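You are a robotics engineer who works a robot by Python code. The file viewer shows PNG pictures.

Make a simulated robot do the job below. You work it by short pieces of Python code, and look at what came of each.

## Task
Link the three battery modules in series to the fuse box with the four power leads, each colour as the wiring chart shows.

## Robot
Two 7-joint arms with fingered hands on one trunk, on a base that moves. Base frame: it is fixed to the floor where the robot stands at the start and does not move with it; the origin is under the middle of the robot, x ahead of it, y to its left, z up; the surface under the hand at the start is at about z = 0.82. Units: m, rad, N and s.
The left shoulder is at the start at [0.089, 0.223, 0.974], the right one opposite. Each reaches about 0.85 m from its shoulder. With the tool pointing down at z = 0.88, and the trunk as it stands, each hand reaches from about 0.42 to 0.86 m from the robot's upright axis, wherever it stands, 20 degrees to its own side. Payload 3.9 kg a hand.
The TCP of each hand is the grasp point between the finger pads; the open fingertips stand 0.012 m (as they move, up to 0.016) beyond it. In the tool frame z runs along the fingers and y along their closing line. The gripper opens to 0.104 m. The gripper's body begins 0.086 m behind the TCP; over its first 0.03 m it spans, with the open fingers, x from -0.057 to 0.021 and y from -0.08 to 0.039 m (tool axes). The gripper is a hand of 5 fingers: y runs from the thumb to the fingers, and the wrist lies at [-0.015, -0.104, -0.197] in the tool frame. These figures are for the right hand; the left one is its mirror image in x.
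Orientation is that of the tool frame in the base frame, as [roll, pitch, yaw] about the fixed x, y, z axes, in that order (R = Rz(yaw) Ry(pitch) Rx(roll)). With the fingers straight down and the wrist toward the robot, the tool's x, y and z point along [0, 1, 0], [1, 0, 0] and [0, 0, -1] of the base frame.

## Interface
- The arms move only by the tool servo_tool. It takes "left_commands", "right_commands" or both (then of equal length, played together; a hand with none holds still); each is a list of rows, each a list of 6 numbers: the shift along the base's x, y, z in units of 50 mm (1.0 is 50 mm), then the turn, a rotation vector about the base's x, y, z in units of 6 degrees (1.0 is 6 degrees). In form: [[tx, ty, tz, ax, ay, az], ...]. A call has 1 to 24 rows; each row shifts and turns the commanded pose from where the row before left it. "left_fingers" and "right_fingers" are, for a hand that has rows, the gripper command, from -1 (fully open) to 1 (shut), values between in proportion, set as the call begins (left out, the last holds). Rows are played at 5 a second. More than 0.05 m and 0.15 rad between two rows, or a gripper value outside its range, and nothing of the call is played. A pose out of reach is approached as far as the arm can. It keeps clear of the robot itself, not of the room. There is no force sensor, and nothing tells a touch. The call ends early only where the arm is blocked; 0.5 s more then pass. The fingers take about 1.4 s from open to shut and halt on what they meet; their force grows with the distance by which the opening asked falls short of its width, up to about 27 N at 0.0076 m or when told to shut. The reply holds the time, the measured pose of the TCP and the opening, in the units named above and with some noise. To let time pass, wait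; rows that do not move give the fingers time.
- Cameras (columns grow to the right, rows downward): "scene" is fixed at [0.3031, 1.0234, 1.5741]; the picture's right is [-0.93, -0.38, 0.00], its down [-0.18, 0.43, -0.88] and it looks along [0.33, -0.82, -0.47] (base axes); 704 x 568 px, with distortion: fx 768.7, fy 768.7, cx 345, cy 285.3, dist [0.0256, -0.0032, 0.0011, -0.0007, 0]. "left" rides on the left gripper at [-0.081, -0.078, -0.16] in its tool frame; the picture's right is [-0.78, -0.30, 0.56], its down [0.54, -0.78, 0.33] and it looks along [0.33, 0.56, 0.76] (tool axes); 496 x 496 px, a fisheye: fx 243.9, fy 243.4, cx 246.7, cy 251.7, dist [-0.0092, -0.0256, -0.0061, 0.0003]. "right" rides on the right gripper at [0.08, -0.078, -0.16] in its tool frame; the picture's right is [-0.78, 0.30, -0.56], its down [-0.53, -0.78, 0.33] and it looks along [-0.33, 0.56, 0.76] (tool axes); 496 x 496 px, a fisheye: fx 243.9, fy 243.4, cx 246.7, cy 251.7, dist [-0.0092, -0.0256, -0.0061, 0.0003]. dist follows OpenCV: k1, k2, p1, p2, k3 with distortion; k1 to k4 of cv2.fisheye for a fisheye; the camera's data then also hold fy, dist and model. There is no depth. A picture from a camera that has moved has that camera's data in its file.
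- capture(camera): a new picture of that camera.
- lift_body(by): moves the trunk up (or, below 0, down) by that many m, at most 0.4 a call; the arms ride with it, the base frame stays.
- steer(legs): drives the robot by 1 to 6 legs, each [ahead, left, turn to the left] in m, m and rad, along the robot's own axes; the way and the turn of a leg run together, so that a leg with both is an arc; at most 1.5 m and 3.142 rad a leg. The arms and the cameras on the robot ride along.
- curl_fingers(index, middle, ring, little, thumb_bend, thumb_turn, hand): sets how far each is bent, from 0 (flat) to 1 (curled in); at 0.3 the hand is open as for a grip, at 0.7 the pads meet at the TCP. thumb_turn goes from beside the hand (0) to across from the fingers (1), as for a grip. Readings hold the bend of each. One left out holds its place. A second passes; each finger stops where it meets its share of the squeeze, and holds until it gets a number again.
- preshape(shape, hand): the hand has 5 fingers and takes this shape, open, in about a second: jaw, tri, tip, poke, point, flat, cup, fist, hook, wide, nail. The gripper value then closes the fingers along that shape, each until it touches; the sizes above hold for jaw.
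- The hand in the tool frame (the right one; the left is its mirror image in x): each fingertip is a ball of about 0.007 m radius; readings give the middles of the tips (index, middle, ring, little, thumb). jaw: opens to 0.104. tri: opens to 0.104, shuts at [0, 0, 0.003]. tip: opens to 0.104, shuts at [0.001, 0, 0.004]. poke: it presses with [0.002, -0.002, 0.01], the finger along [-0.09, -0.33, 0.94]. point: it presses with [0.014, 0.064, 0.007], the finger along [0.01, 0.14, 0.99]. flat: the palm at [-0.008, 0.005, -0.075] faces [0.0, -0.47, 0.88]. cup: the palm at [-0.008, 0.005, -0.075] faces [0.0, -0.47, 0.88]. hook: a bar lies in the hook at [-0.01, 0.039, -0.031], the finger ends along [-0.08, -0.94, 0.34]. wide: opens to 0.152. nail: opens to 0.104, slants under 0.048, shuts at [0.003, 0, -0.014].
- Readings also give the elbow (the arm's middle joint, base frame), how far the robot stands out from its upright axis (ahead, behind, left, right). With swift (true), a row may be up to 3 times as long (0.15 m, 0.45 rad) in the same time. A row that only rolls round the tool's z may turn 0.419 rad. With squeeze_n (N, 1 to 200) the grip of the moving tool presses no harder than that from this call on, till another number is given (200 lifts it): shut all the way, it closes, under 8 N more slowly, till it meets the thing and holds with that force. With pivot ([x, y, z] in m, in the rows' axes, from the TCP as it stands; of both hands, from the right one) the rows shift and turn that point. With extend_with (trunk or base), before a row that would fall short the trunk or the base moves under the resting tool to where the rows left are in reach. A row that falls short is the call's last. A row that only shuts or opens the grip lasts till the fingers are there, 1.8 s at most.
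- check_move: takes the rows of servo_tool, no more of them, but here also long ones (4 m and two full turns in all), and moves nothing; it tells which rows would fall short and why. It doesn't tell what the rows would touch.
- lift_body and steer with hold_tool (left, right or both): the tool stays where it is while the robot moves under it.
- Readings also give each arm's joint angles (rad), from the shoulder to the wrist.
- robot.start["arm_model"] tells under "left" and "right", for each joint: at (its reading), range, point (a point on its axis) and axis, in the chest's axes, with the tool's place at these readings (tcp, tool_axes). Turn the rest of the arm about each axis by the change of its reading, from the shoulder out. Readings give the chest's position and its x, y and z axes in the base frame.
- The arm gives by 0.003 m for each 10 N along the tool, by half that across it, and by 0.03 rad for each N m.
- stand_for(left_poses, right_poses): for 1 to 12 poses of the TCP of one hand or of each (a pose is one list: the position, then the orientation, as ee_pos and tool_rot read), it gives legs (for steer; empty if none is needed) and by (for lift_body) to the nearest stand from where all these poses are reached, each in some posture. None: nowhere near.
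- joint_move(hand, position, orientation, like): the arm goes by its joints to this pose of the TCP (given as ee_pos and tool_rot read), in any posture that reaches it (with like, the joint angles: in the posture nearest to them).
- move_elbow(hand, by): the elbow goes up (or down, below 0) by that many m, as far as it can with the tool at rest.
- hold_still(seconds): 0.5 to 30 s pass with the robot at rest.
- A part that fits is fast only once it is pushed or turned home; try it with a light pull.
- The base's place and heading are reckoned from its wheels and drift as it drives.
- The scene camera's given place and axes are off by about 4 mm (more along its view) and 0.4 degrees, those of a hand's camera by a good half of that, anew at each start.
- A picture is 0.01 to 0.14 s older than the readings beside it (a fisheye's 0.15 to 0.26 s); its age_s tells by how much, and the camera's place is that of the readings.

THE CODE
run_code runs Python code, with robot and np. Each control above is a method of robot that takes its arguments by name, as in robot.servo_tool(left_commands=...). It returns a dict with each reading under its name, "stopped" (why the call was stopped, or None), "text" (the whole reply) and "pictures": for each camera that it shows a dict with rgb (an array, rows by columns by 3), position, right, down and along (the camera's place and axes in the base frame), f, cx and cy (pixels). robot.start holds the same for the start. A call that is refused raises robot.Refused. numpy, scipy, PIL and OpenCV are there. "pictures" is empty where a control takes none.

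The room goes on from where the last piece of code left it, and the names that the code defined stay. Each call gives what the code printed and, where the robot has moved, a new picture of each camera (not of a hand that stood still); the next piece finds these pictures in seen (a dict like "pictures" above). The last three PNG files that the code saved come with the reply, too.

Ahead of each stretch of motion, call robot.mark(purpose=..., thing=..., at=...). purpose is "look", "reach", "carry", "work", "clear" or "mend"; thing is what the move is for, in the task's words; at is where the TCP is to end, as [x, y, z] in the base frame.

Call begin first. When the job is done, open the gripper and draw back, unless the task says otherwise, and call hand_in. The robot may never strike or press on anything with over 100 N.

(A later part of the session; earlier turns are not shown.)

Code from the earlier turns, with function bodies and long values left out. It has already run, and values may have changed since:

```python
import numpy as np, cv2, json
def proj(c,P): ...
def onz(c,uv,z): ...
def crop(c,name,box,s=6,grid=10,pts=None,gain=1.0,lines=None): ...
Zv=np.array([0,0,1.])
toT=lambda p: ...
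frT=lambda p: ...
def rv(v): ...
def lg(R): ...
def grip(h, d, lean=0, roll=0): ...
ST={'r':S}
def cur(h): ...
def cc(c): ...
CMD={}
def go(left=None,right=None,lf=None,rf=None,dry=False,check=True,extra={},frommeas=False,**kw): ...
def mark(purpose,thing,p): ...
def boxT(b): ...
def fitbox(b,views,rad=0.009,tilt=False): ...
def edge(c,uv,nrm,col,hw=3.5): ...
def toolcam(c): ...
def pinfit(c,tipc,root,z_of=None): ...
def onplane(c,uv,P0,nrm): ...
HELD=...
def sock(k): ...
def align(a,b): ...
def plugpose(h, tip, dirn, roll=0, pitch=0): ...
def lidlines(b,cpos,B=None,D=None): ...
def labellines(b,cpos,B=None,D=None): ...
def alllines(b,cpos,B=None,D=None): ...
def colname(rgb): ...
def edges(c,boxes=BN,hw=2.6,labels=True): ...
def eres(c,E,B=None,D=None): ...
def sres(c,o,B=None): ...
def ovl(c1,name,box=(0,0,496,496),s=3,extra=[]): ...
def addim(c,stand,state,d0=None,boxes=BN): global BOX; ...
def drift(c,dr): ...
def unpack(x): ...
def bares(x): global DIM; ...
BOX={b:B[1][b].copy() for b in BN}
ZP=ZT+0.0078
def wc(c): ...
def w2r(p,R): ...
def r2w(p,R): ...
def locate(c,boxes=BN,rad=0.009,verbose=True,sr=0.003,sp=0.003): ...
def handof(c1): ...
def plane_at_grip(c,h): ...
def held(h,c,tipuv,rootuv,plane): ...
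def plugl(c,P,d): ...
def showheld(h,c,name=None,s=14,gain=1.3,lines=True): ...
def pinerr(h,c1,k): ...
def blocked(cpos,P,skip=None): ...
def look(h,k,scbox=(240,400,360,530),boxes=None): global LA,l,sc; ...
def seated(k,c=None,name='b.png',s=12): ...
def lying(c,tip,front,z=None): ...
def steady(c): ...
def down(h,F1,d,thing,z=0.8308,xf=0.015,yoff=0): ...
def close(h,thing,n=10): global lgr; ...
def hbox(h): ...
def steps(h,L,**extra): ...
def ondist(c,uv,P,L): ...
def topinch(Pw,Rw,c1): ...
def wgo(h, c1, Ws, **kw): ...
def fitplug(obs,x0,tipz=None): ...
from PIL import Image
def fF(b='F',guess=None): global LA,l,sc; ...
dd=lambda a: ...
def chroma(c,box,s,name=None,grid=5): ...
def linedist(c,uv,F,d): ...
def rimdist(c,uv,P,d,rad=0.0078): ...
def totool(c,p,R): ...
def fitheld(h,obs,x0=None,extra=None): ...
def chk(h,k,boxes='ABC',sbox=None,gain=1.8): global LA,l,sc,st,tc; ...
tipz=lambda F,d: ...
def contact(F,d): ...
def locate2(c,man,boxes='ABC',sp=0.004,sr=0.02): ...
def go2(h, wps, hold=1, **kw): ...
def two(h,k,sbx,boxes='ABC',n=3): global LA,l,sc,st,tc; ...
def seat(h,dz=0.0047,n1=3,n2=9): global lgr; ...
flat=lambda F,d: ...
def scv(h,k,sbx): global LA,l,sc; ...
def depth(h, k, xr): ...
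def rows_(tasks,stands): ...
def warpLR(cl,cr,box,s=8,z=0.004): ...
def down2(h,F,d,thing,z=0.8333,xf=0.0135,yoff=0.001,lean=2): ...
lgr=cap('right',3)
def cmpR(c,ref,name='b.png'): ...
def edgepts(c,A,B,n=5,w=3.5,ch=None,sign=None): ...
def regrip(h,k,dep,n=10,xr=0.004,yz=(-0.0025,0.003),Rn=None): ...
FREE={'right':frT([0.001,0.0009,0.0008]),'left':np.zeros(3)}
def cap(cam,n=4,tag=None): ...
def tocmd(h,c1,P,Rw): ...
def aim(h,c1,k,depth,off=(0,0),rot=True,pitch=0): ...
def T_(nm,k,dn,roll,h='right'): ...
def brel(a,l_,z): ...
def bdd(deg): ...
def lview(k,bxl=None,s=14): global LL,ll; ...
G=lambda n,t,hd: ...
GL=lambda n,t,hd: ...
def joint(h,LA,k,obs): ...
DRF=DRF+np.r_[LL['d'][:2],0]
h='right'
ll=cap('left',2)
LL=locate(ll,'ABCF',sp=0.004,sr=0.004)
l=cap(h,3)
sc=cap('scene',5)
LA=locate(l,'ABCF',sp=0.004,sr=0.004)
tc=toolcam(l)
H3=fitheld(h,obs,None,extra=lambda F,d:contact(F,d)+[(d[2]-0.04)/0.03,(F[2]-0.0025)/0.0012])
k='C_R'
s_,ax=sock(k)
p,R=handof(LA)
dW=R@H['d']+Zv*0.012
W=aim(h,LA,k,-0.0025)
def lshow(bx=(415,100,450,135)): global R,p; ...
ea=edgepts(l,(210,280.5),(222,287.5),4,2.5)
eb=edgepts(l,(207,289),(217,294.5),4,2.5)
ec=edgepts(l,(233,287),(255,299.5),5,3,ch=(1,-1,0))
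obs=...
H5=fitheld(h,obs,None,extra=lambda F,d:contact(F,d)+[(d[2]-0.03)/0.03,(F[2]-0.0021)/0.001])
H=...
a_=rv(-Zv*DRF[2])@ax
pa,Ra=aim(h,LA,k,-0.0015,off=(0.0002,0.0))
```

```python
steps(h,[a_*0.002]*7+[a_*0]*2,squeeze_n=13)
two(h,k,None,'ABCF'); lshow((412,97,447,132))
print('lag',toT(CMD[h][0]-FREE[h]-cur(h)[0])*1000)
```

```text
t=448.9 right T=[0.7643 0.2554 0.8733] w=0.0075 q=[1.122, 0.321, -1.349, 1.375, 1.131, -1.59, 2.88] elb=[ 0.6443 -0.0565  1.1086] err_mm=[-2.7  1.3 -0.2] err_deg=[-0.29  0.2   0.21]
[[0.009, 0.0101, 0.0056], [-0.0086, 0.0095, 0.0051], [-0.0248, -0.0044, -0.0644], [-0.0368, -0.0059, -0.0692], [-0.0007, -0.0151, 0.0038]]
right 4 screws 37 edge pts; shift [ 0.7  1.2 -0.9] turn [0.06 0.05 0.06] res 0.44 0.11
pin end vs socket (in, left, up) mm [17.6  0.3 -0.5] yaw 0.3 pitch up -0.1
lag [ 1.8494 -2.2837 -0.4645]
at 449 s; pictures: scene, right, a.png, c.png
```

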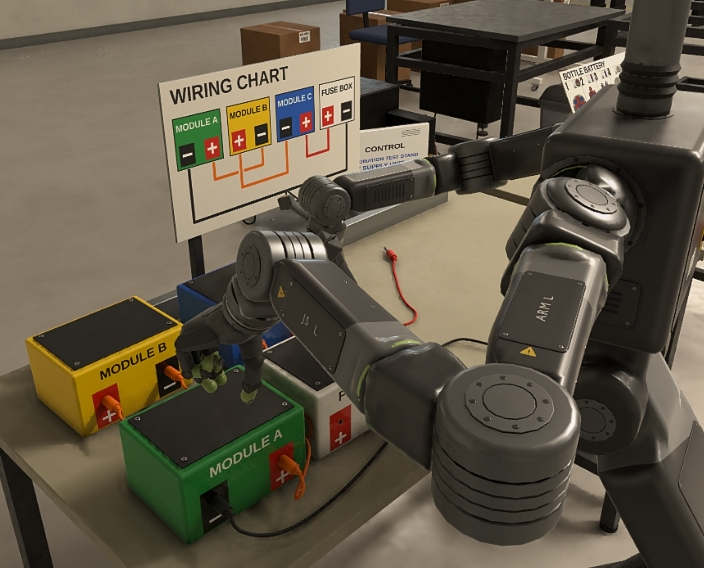

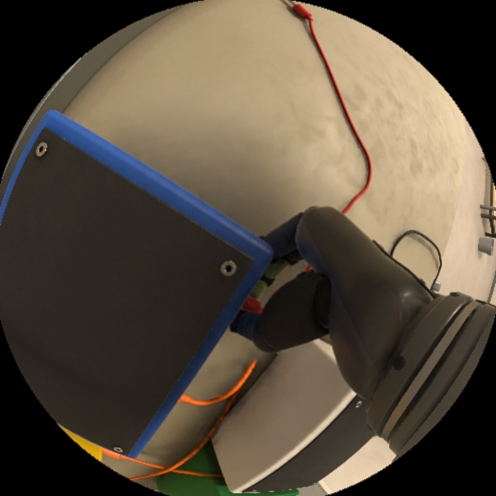

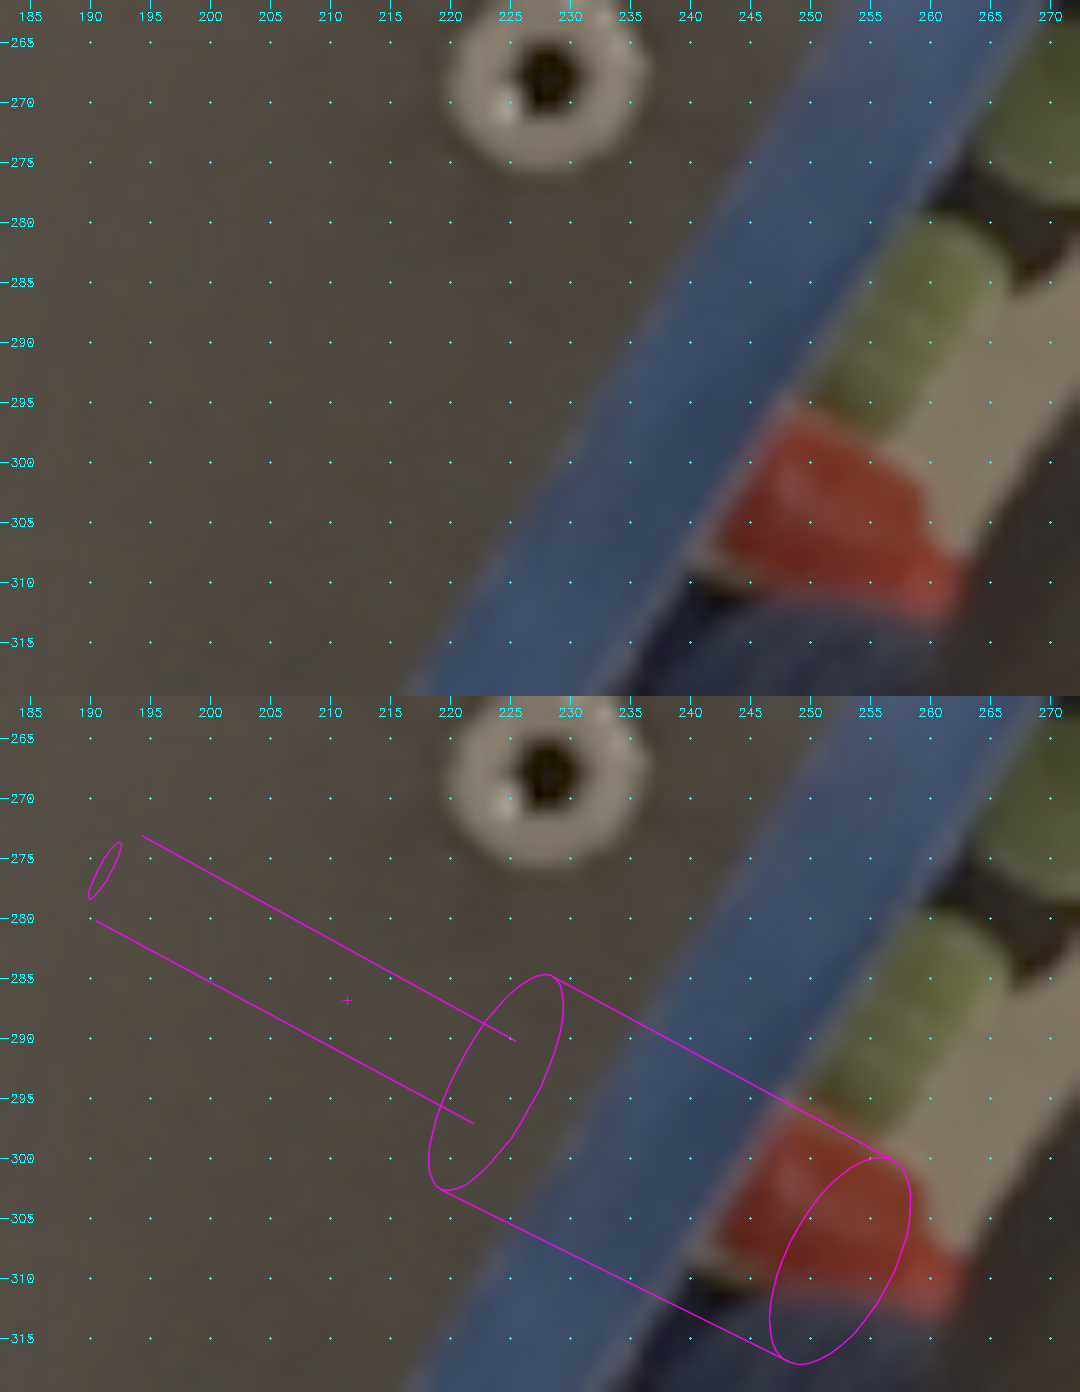

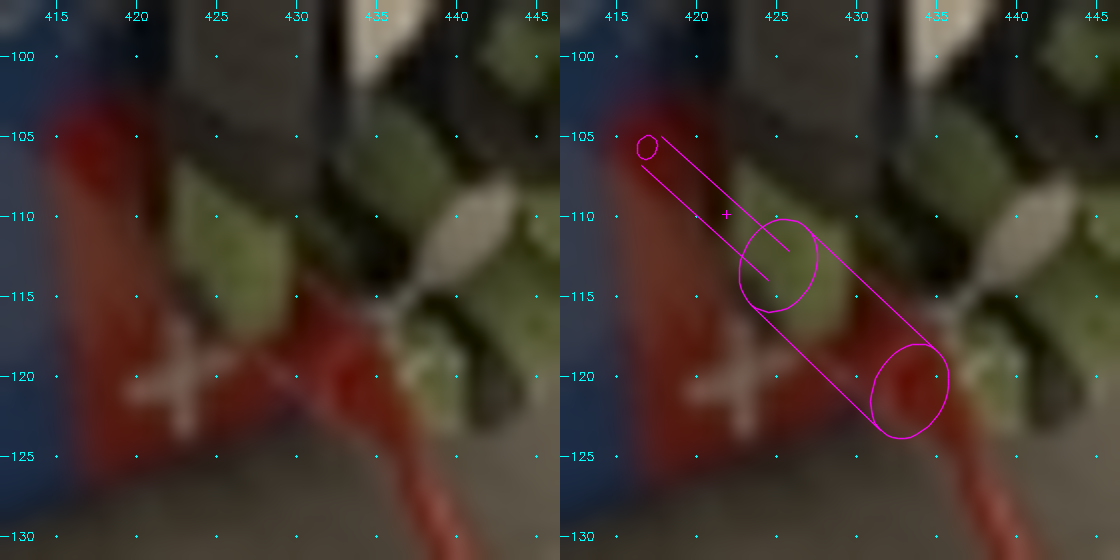

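```python
regrip(h,k,0.0162,xr=0.0035,yz=(-0.002,0.003))
two(h,k,None,'ABCF'); depth(h,k,0.004)
lview(k); s1,a1=sock(k)
Image.fromarray(np.hstack([crop(ll,None,(412,97,452,137),14,5,gain=1.3),crop(ll,None,(412,97,452,137),14,5,gain=1.3,lines=plugl(LL,s1-a1*0.0125,a1))])).save('c.png')
crop(l,'a.png',(200,262,290,330),12,5,gain=1.6,lines=plugl(LA,s1-a1*0.0125,a1))
```

```text
lag [ 1.8494 -2.2837 -0.4645] move [-13.7805   2.5362   1.9604]
t=452.2 right T=[0.7533 0.2559 0.8765] w=0.0303 q=[1.114, 0.33, -1.347, 1.435, 1.124, -1.607, 2.927] elb=[ 0.6443 -0.0582  1.1074] err_mm=[ 0.  -0.7  1.1] err_deg=[-0.3   0.02  0.09]
t=454.3 right T=[0.7527 0.2541 0.8773] w=0.0066 q=[1.115, 0.33, -1.347, 1.438, 1.126, -1.611, 2.929] elb=[ 0.6443 -0.0582  1.1074] err_mm=[-0.6 -2.6  1.9] err_deg=[-0.29  0.14  0.15]
[[0.0087, 0.0121, 0.005], [-0.0089, 0.0092, 0.0047], [-0.0248, -0.0067, -0.0625], [-0.0354, -0.0075, -0.0681], [0.0001, -0.0117, 0.0026]]
right 4 screws 36 edge pts; shift [ 0.9  1.3 -1.4] turn [-0.06  0.09  0.13] res 0.38 0.12
pin end vs socket (in, left, up) mm [4.5 1.4 3.8] yaw 0.2 pitch up 0.0
TCP [0.7542 0.2585 0.8756] depth mm 14.5
at 454 s; pictures: scene, right, c.png, a.png
```

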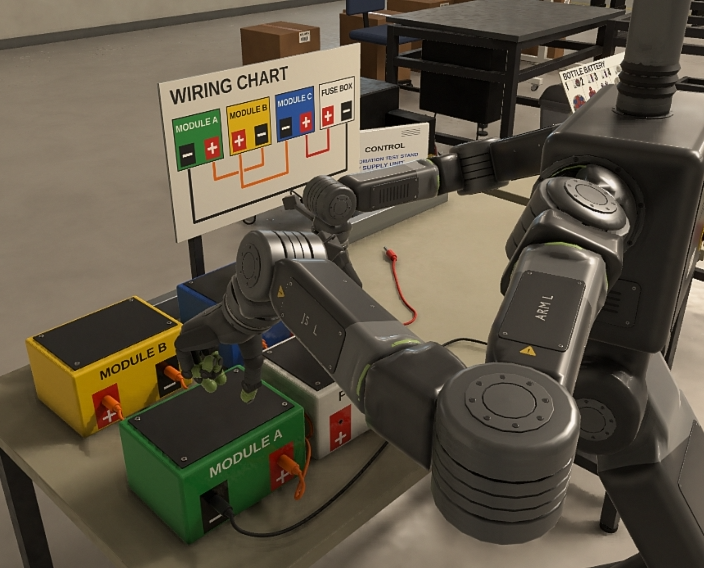

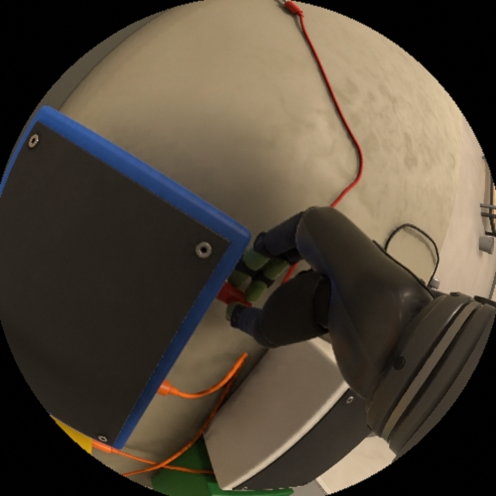

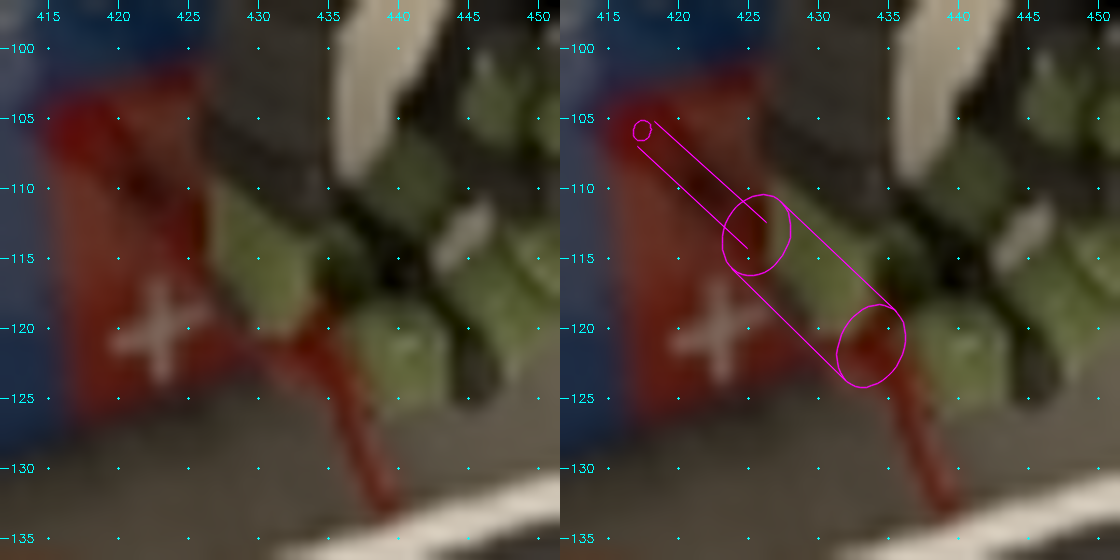

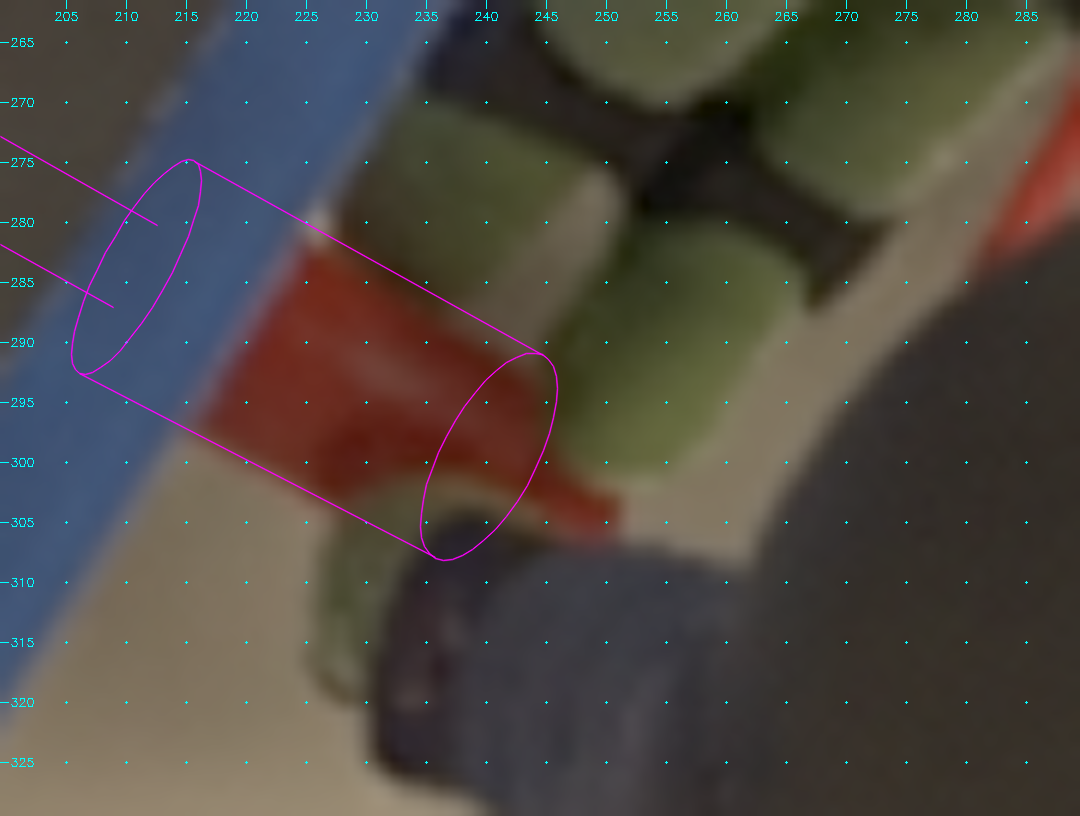

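```python
mark('work','press red plug home in module C +',CMD[h][0]+a_*0.02)
steps(h,[a_*0.0018-Zv*0.00012]*10+[a_*0]*2,squeeze_n=13)
two(h,k,None,'ABCF'); depth(h,k,0.004); print('lag',toT(CMD[h][0]-FREE[h]-cur(h)[0])*1000)
im=lview(k,(412,97,452,137)); Image.fromarray(im).save('c.png')
crop(l,'a.png',(200,262,290,330),12,5,gain=1.6,lines=plugl(LA,s1,a1))
```

```text
t=456.8 right T=[0.757  0.2555 0.8768] w=0.0069 q=[1.121, 0.312, -1.339, 1.367, 1.147, -1.607, 2.866] elb=[ 0.6422 -0.0535  1.1052] err_mm=[-14.2  -1.    2.6] err_deg=[-0.3   1.28  0.61]
[[0.009, 0.0122, 0.0049], [-0.0093, 0.0092, 0.0036], [-0.0248, -0.0061, -0.0618], [-0.0368, -0.007, -0.0657], [-0.0019, -0.0118, 0.0034]]
right 4 screws 36 edge pts; shift [0.  1.2 0.1] turn [-0.08 -0.07  0.1 ] res 0.42 0.17
pin end vs socket (in, left, up) mm [9.2 1.4 1.8] yaw 0.8 pitch up -1.1
TCP [0.7588 0.2579 0.8745] depth mm 19.2
lag [13.3687  0.0895 -3.204 ]
at 457 s; pictures: scene, right, left, c.png, a.png
```

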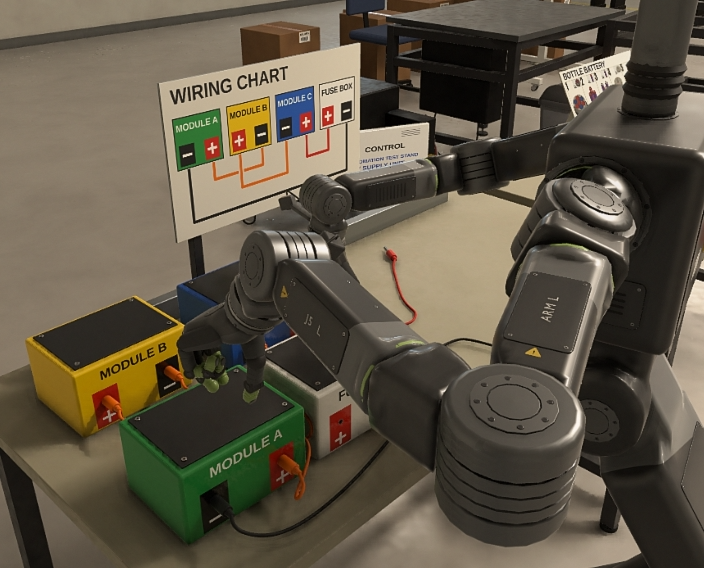

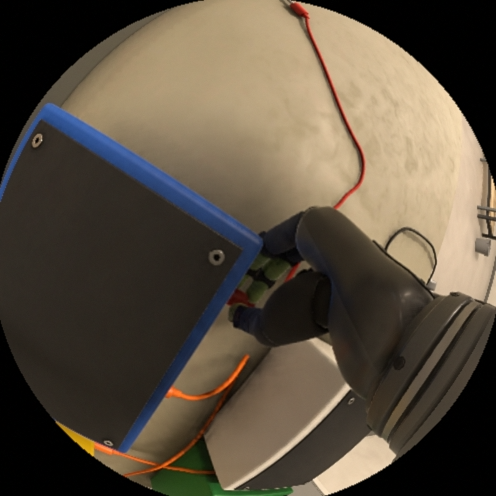

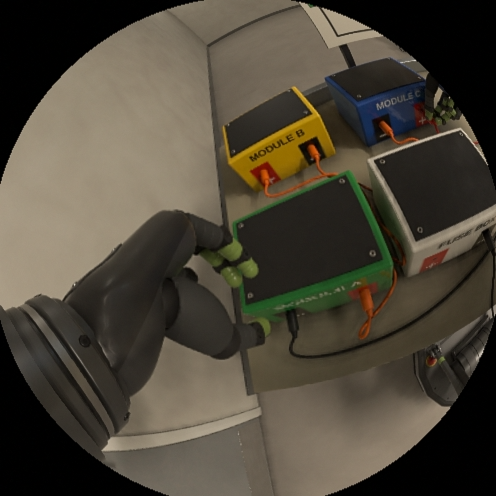

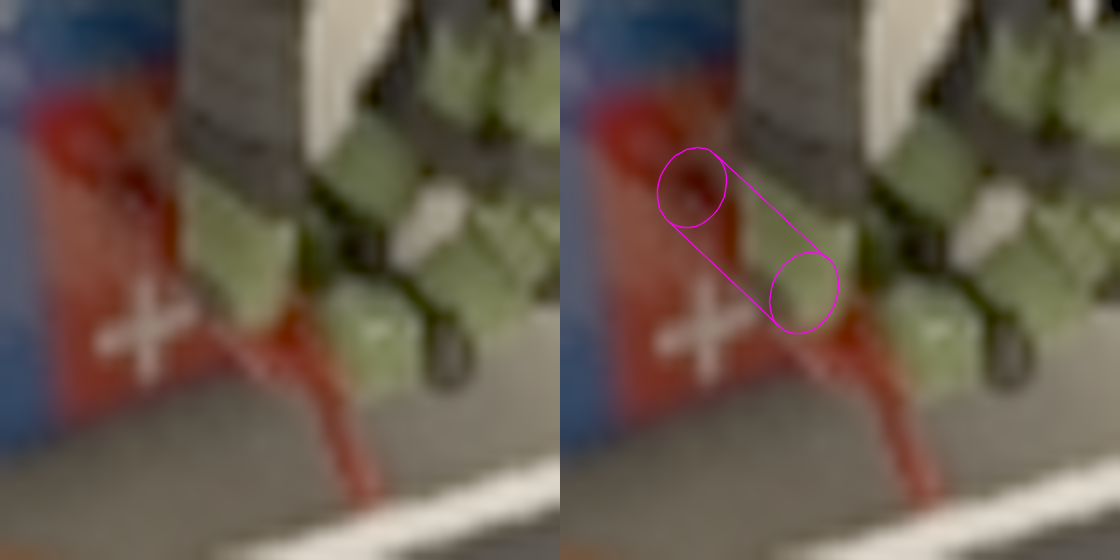

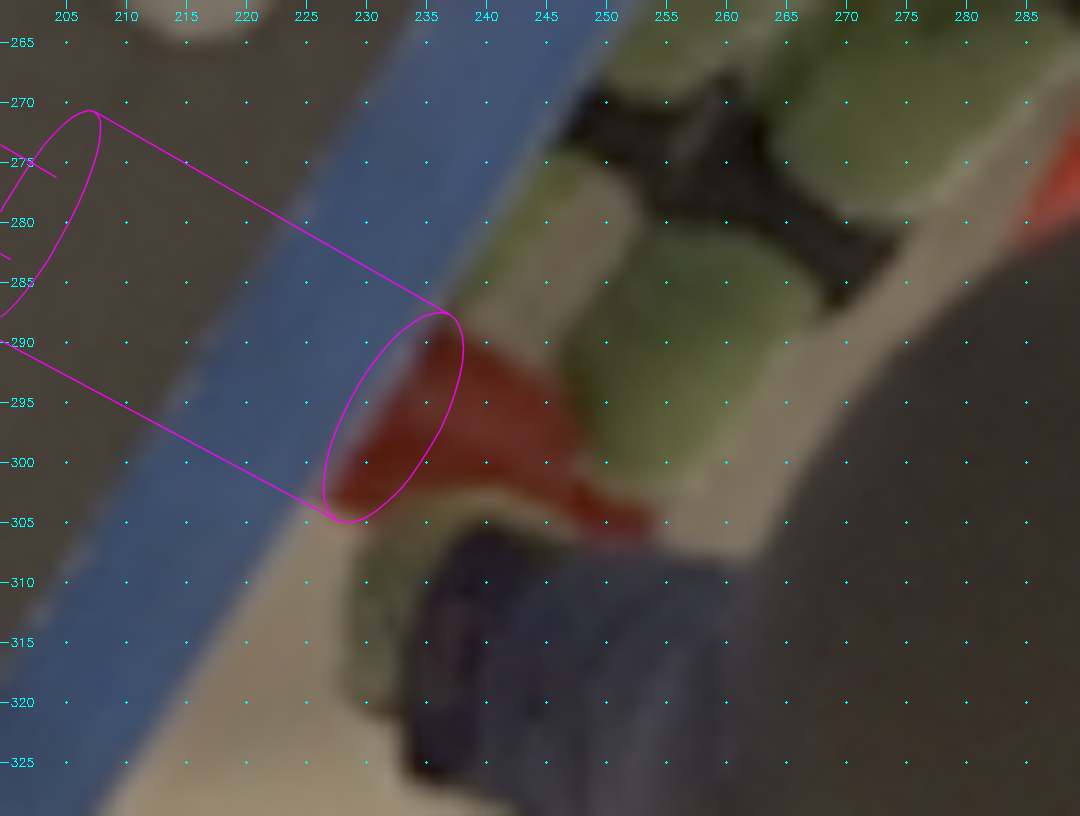

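```python
r=ST['r']; print(r['text'])
print(lgr['st'].keys())
for kk in lgr['st']:
    if 'chest' in kk or 'robot' in kk or 'left_ee' in kk: print(kk,lgr['st'][kk],l['st'][kk])
LB=locate(ll,'ABF',sp=0.006,sr=0.006); b0=BOX['C'].copy(); fitbox('C',[LB],tilt=True); BOX['C']=b0; print(boxT('C'))
```

```text
t: 456.8
left_ee_pos: [0.7027, 0.3827, 1.0412]
left_tool_rot: [3.141, 0.034, 1.353]
left_gripper_width: 0.0333
left_shape: tri
left_bend: [0.56, 0.57, 0.95, 0.96, 0.57, 1.0]
left_fingertips: [[-0.0081, 0.0243, 0.004], [0.0084, 0.0241, 0.0035], [0.0254, -0.0074, -0.0547], [0.0364, -0.009, -0.062], [-0.0004, -0.0247, 0.0035]]
left_joint angles: [1.941, 1.78, -1.909, 2.295, 1.255, -1.047, 0.52]
left_elbow: [0.3608, 0.5942, 1.219]
right_ee_pos: [0.7971, -0.055, 0.8768]
right_tool_rot: [-2.537, 0.023, -0.428]
right_gripper_width: 0.0069
right_shape: tri
right_bend: [0.66, 0.69, 0.99, 0.99, 0.68, 1.0]
right_fingertips: [[0.009, 0.0122, 0.0049], [-0.0093, 0.0092, 0.0036], [-0.0248, -0.0061, -0.0618], [-0.0368, -0.007, -0.0657], [-0.0019, -0.0118, 0.0034]]
right_joint angles: [1.121, 0.312, -1.339, 1.367, 1.147, -1.607, 2.866]
right_elbow: [0.5723, -0.2962, 1.1052]
right joints allow a turn about the tool's z of: [0.698, -6.283]
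trunk travel left (down, up): [-0.359, 0.032]
robot x, y, heading: [0.3177, 0.0446, -0.135]
stands out: [0.523, 0.331, 0.618, 0.376]
chest position: [0.2851, 0.0541, 1.2437]
chest axes: [[0.9906, -0.1368, -0.0004], [0.1368, 0.9906, -0.0016], [0.0006, 0.0016, 1.0]]
dict_keys(['stopped', 'text', 't', 'left_ee_pos', 'left_tool_rot', 'left_gripper_width', 'left_shape', 'left_bend', 'left_fingertips', 'left_joint angles', 'left_elbow', 'right_ee_pos', 'right_tool_rot', 'right_gripper_width', 'right_shape', 'right_bend', 'right_fingertips', 'right_joint angles', 'right_elbow', "right joints allow a turn about the tool's z of", 'trunk travel left (down, up)', 'robot x, y, heading', 'stands out', 'chest position', 'chest axes', 'pictures'])
left_ee_pos [0.7054, 0.3814, 1.0402] [0.7027, 0.3827, 1.0412]
robot x, y, heading [0.3179, 0.0445, -0.135] [0.3177, 0.0446, -0.135]
chest position [0.2901, 0.0512, 1.2466] [0.2851, 0.0541, 1.2437]
chest axes [[0.9906, -0.1367, -0.0039], [0.1367, 0.9906, -0.0005], [0.0039, 0.0, 1.0]] [[0.9906, -0.1368, -0.0004], [0.1368, 0.9906, -0.0016], [0.0006, 0.0016, 1.0]]
left 11 screws 132 edge pts; shift [ 0.7 -0.6 -0.4] turn [-0.16  0.13 -0.02] res 0.62 0.09
C: centre [0.8831 0.3161] moved [15.7  0.1] mm turned 0.31 tilt -7.97 [2] rms 0.0716136089762622
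C: centre [0.8674 0.316 ] moved [0. 0.] mm turned 0.00
at 457 s; pictures: none, as the robot has not moved
```

```python
b0=BOX['C'].copy(); fitbox('C',[LB,cc(sc)]); BOX['C']=b0
steps(h,[Zv*0.0013]*2+[a_*0.001]*2+[a_*0]*2)
two(h,k,None,'ABCF'); depth(h,k,0.004); print('lag',toT(CMD[h][0]-FREE[h]-cur(h)[0])*1000,ST['r']['chest position'])
im=lview(k,(412,97,452,137)); Image.fromarray(im).save('c.png')
crop(l,'a.png',(200,262,290,330),12,5,gain=1.6,lines=plugl(LA,s1,a1))
```

```text
C: centre [0.8682 0.3152] moved [ 0.8 -0.8] mm turned 0.13 tilt 0.0 [2, 1] rms 0.11625744340039826
t=458.1 right T=[0.7663 0.2536 0.878 ] w=0.0067 q=[1.126, 0.312, -1.335, 1.358, 1.136, -1.604, 2.864] elb=[ 0.6433 -0.0519  1.1075] err_mm=[-7.  -2.9  1.2] err_deg=[-0.39  0.6   0.33]
[[0.009, 0.0122, 0.0049], [-0.0093, 0.0092, 0.0036], [-0.0248, -0.0061, -0.0618], [-0.0368, -0.007, -0.0657], [-0.0016, -0.0104, 0.0031]]
right 5 screws 38 edge pts; shift [-0.3  1.3 -1. ] turn [-0.18 -0.03  0.15] res 2.33 0.09
pin end vs socket (in, left, up) mm [19.6  1.   4.1] yaw 0.4 pitch up -0.5
TCP [0.7692 0.2578 0.8763] depth mm 29.6
lag [ 6.1309  1.9783 -1.804 ] [0.2883, 0.0535, 1.2431]
at 458 s; pictures: scene, right, c.png, a.png
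```

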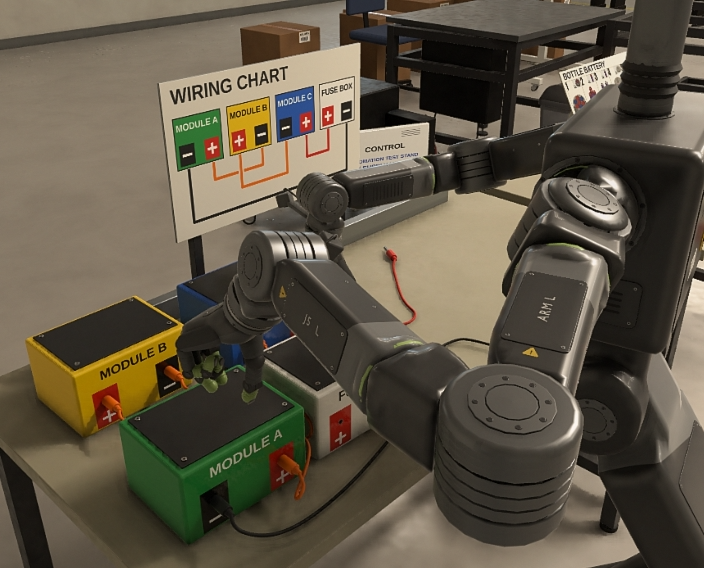

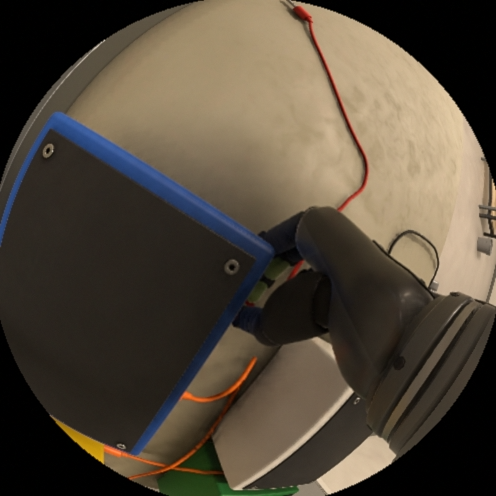

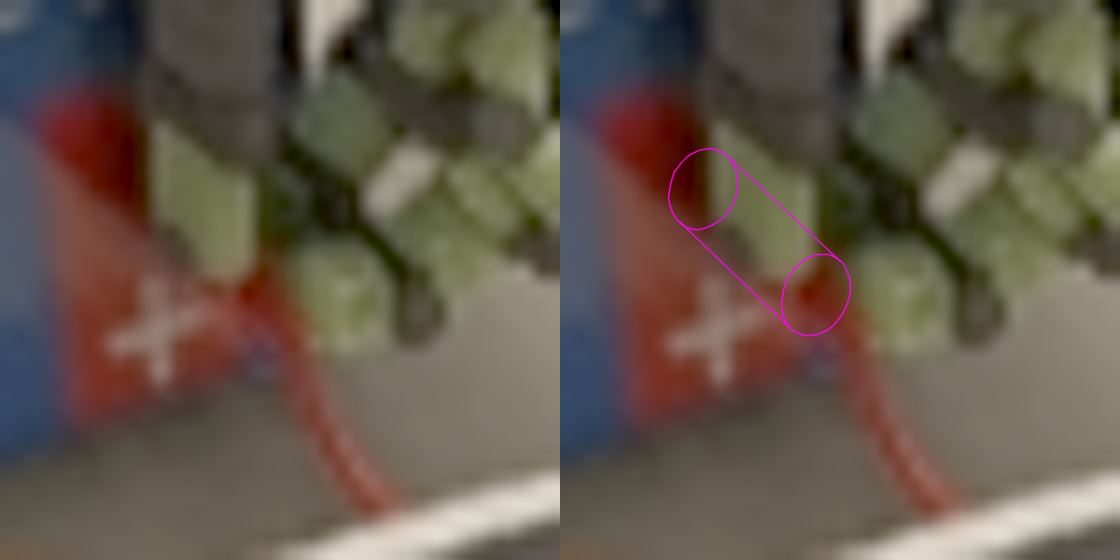

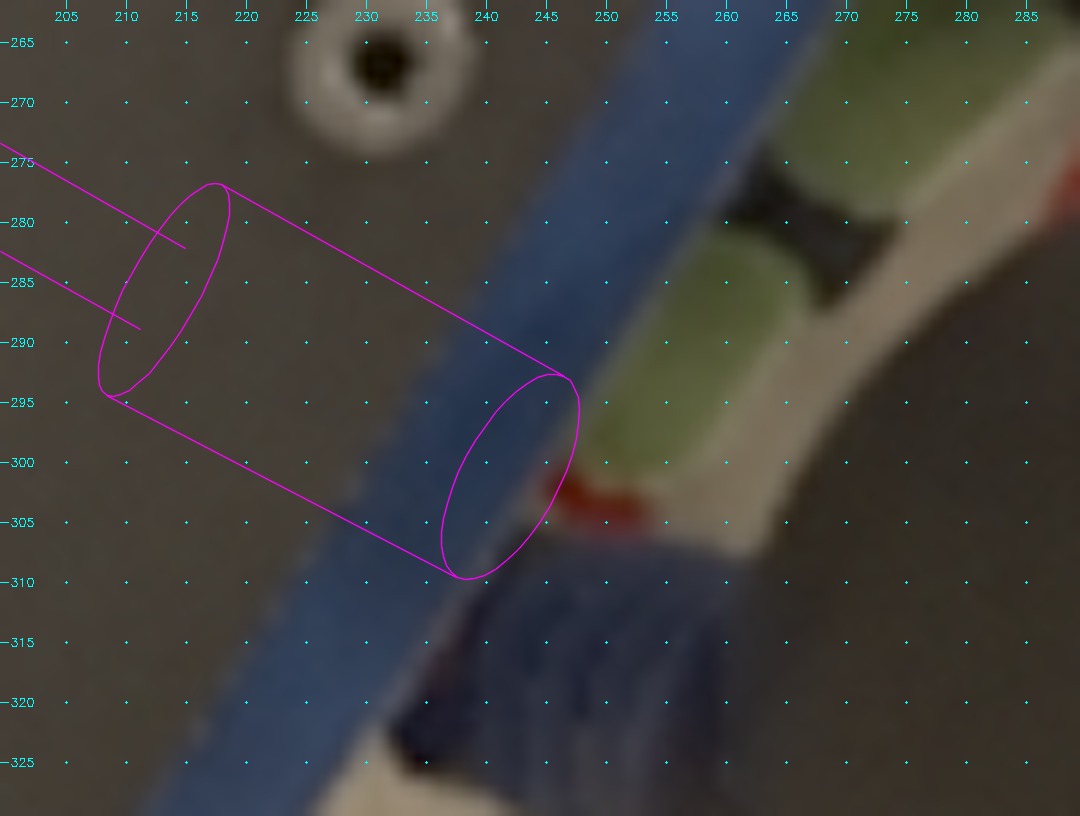

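```python
steps(h,[a_*0.0014]*3+[a_*0]*2)
two(h,k,None,'ABCF'); depth(h,k,0.004); print('lag',toT(CMD[h][0]-FREE[h]-cur(h)[0])*1000,ST['r']['chest position'])
im=lview(k,(412,97,452,137)); Image.fromarray(im).save('c.png')
crop(l,'a.png',(200,262,290,330),12,5,gain=1.6,lines=plugl(LA,s1,a1))
```

```text
t=459.2 right T=[0.7674 0.2546 0.8768] w=0.0067 q=[1.127, 0.309, -1.333, 1.344, 1.14, -1.604, 2.85] elb=[ 0.6448 -0.0521  1.1112] err_mm=[-10.1  -2.   -0. ] err_deg=[-0.27  0.77  0.5 ]
[[0.009, 0.0122, 0.0049], [-0.0093, 0.0092, 0.0036], [-0.0248, -0.0061, -0.0618], [-0.0368, -0.007, -0.0657], [-0.0022, -0.0115, 0.0026]]
right 5 screws 37 edge pts; shift [-0.3  0.3 -1.3] turn [-0.22 -0.29  0.07] res 2.26 0.13
pin end vs socket (in, left, up) mm [20.1  1.2  3.9] yaw 0.6 pitch up -0.6
TCP [0.7697 0.2579 0.8762] depth mm 30.1
lag [ 9.1921  1.0569 -0.604 ] [0.2877, 0.0534, 1.2433]
at 459 s; pictures: scene, c.png, a.png
```

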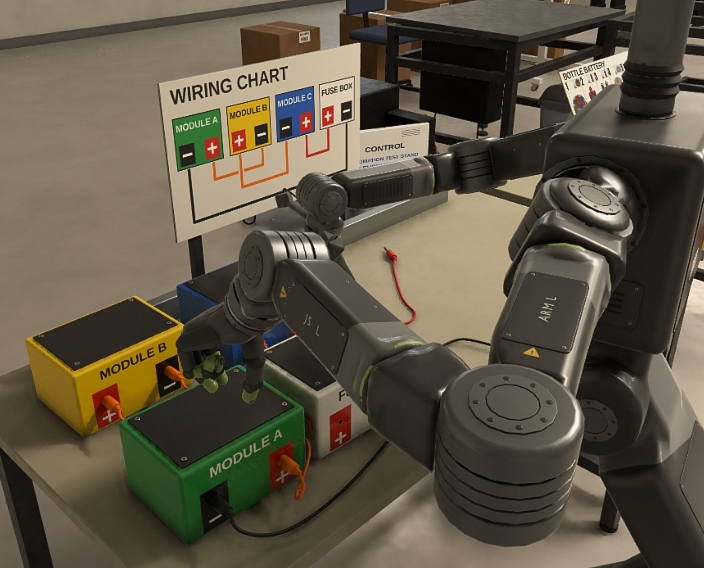

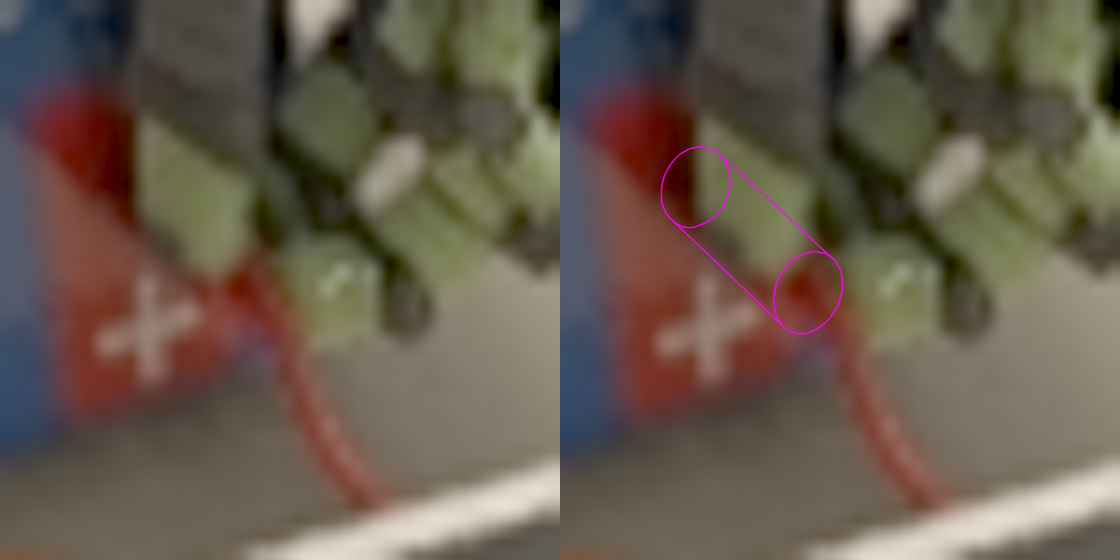

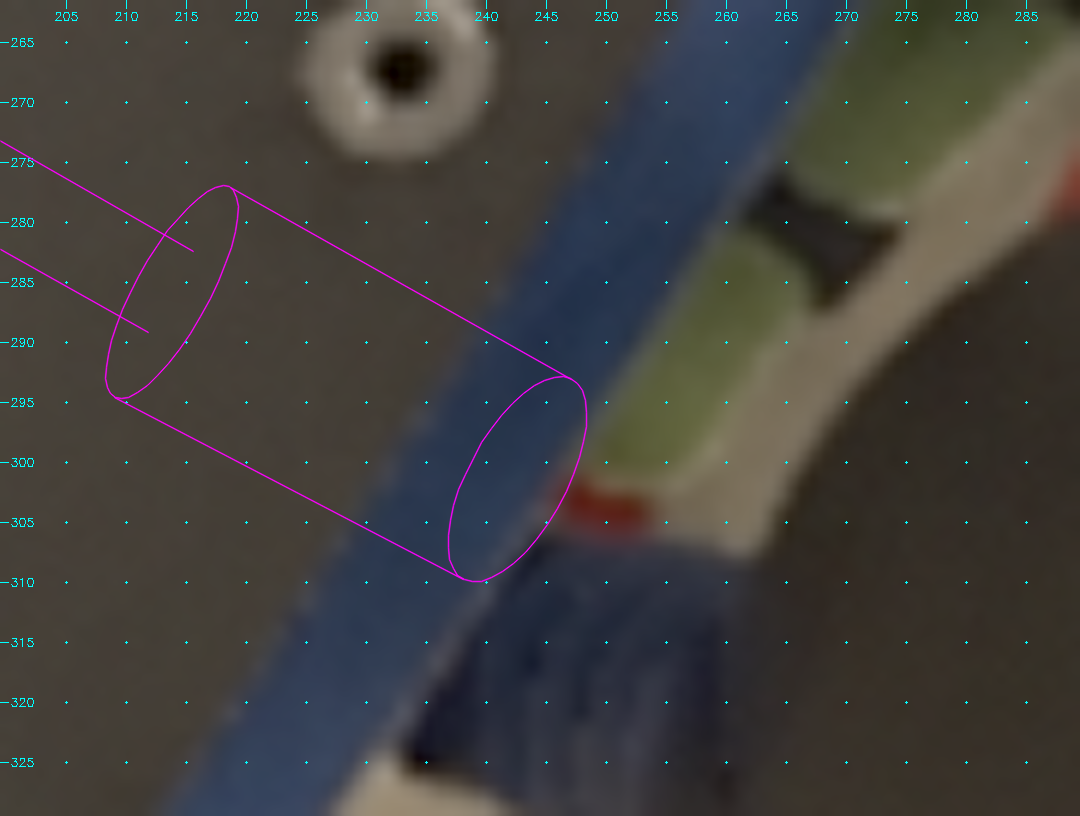

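```python
mark('work','light pull on red plug in module C +',CMD[h][0]-a_*0.013)
steps(h,[-a_*0.0026]*5+[a_*0]*2)
two(h,k,None,'ABCF'); depth(h,k,0.004); print('lag',toT(CMD[h][0]-FREE[h]-cur(h)[0])*1000,ST['r']['chest position'])
im=lview(k,(412,97,452,137)); Image.fromarray(im).save('c.png')
crop(l,'a.png',(200,262,290,330),12,5,gain=1.6,lines=plugl(LA,s1,a1))
r2=[onz(cc(sc),uv,ZP) for uv in [(384,247),(389,252.5),(395,259)]]; print([toT(x) for x in r2])
crop(sc,'b.png',(370,235,420,280),18,5,gain=1.2)
```

```text
t=460.8 right T=[0.7645 0.2541 0.8772] w=0.0065 q=[1.121, 0.319, -1.333, 1.388, 1.122, -1.609, 2.889] elb=[ 0.6438 -0.0582  1.1086] err_mm=[ 0.1 -2.5  0.4] err_deg=[-0.41 -0.03  0.04]
[[0.009, 0.0122, 0.0049], [-0.0088, 0.0087, 0.0034], [-0.0248, -0.0061, -0.0618], [-0.0368, -0.007, -0.0657], [0.0, -0.0115, 0.0036]]
right 5 screws 38 edge pts; shift [ 0.7  2.  -0.6] turn [ 0.06 -0.09  0.07] res 0.39 0.14
pin end vs socket (in, left, up) mm [18.1  0.7  4.9] yaw 0.1 pitch up 0.2
TCP [0.7678 0.2578 0.8766] depth mm 28.1
lag [-0.9538  1.5303 -1.004 ] [0.2906, 0.0526, 1.2438]
[array([ 0.9317, -0.1286,  0.8294]), array([ 0.9043, -0.1149,  0.8294]), array([ 0.8729, -0.0993,  0.8294])]
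at 461 s; pictures: scene, c.png, a.png, b.png
```

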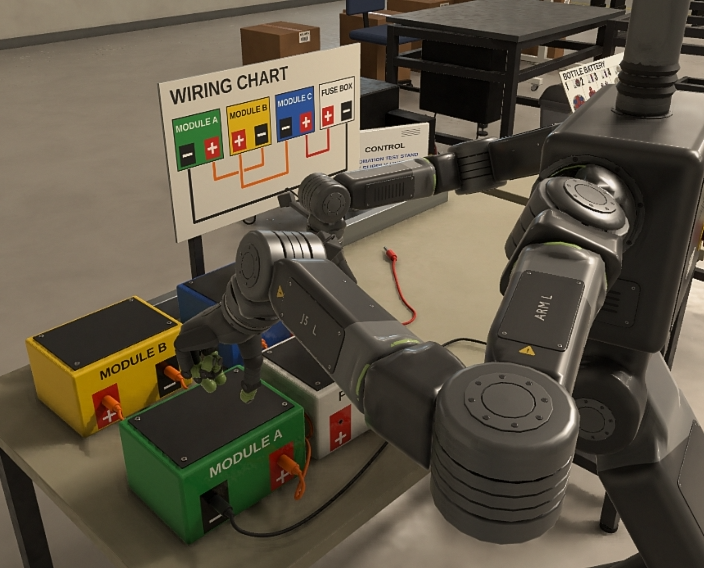

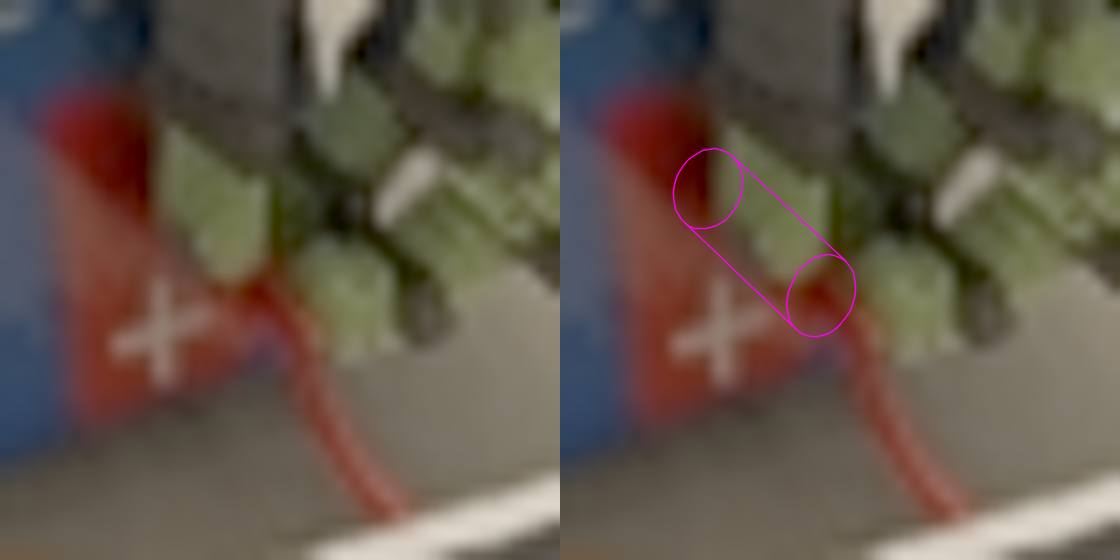

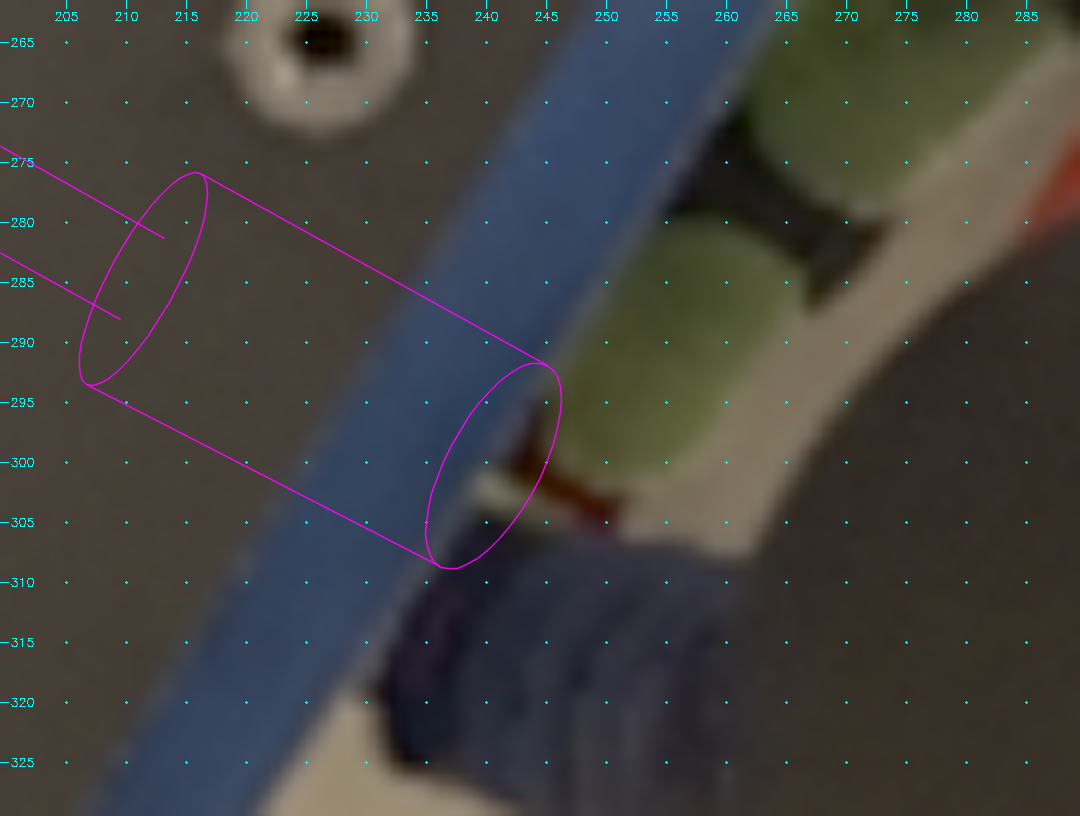

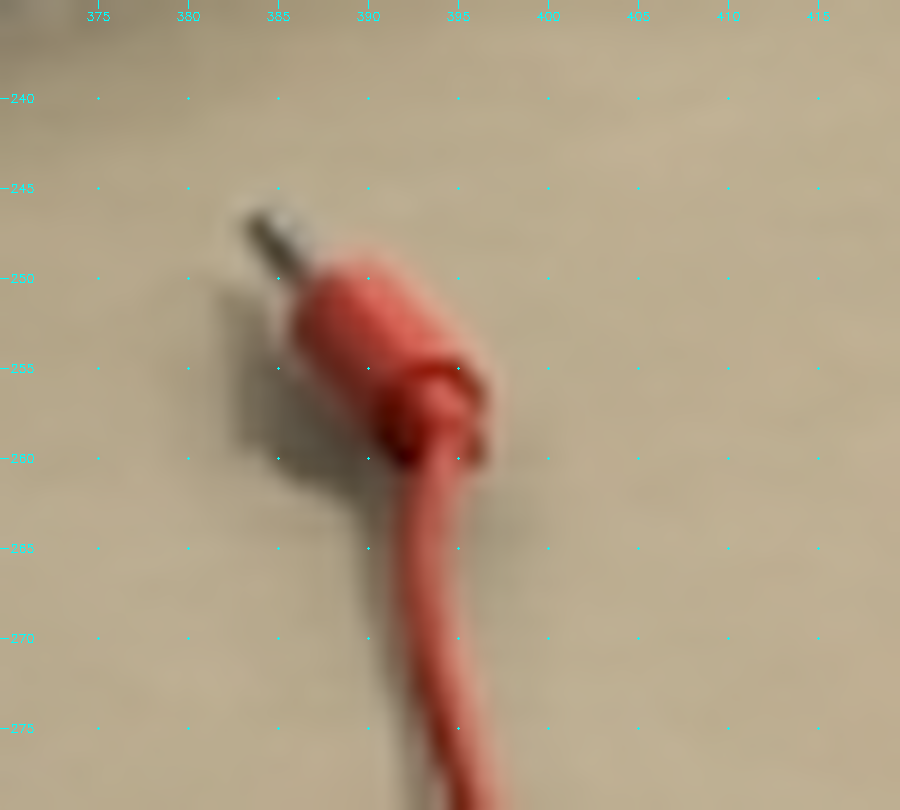

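```python
steps(h,[-a_*0.00175]*2+[a_*0]*2)
two(h,k,None,'ABCF'); depth(h,k,0.004); print('lag',toT(CMD[h][0]-FREE[h]-cur(h)[0])*1000,ST['r']['chest position'])
im=lview(k,(412,97,452,137)); Image.fromarray(im).save('c.png')
crop(l,'a.png',(200,262,290,330),12,5,gain=1.6,lines=plugl(LA,s1,a1))
F2,d2=lying(cc(sc),(384.2,247),(388.3,251.7),ZP)
Rg=grip(h,d2,2,-2); pg=F2-d2*0.0135; pg[2]=0.834
p_,R_=CMD[h]
Wa=(p_-a_*0.004+Zv*0.03,R_); Wb=(frT([0.755,0.17,0.93]),grip(h,dd(-5),0,25)); Wc=w2r(pg+Zv*0.045,Rg); Wd=w2r(pg,Rg)
go(right=[Wa,Wb,Wc,Wd],dry=True)
```

```text
t=461.7 right T=[0.7633 0.2545 0.8769] w=0.0073 q=[1.117, 0.323, -1.332, 1.401, 1.119, -1.611, 2.899] elb=[ 0.6436 -0.0587  1.1085] err_mm=[ 2.3 -2.1  0.1] err_deg=[-0.19 -0.21 -0.14]
[[0.009, 0.0122, 0.0049], [-0.0082, 0.0082, 0.0036], [-0.0248, -0.0061, -0.0618], [-0.0368, -0.007, -0.0657], [-0.0004, -0.0109, 0.0022]]
right 5 screws 39 edge pts; shift [-0.6  1.6 -0.9] turn [-0.04 -0.11  0.06] res 0.38 0.15
pin end vs socket (in, left, up) mm [15.6  0.5  5.1] yaw 0.0 pitch up 0.3
TCP [0.7652 0.2576 0.8767] depth mm 25.5
lag [-3.2232  1.1878 -0.704 ] [0.2905, 0.0525, 1.2438]
lying: front [ 0.9082 -0.1169  0.8294] dir [ 0.8869 -0.462   0.    ] len 0.0261
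16 rows; every row is in reach
right fingertips at the last pose, as now bent (base frame): [[0.775, -0.462, 0.832], [0.767, -0.446, 0.831], [0.768, -0.422, 0.895], [0.761, -0.412, 0.899], [0.787, -0.441, 0.833]]
at 462 s; pictures: scene, c.png, a.png
```

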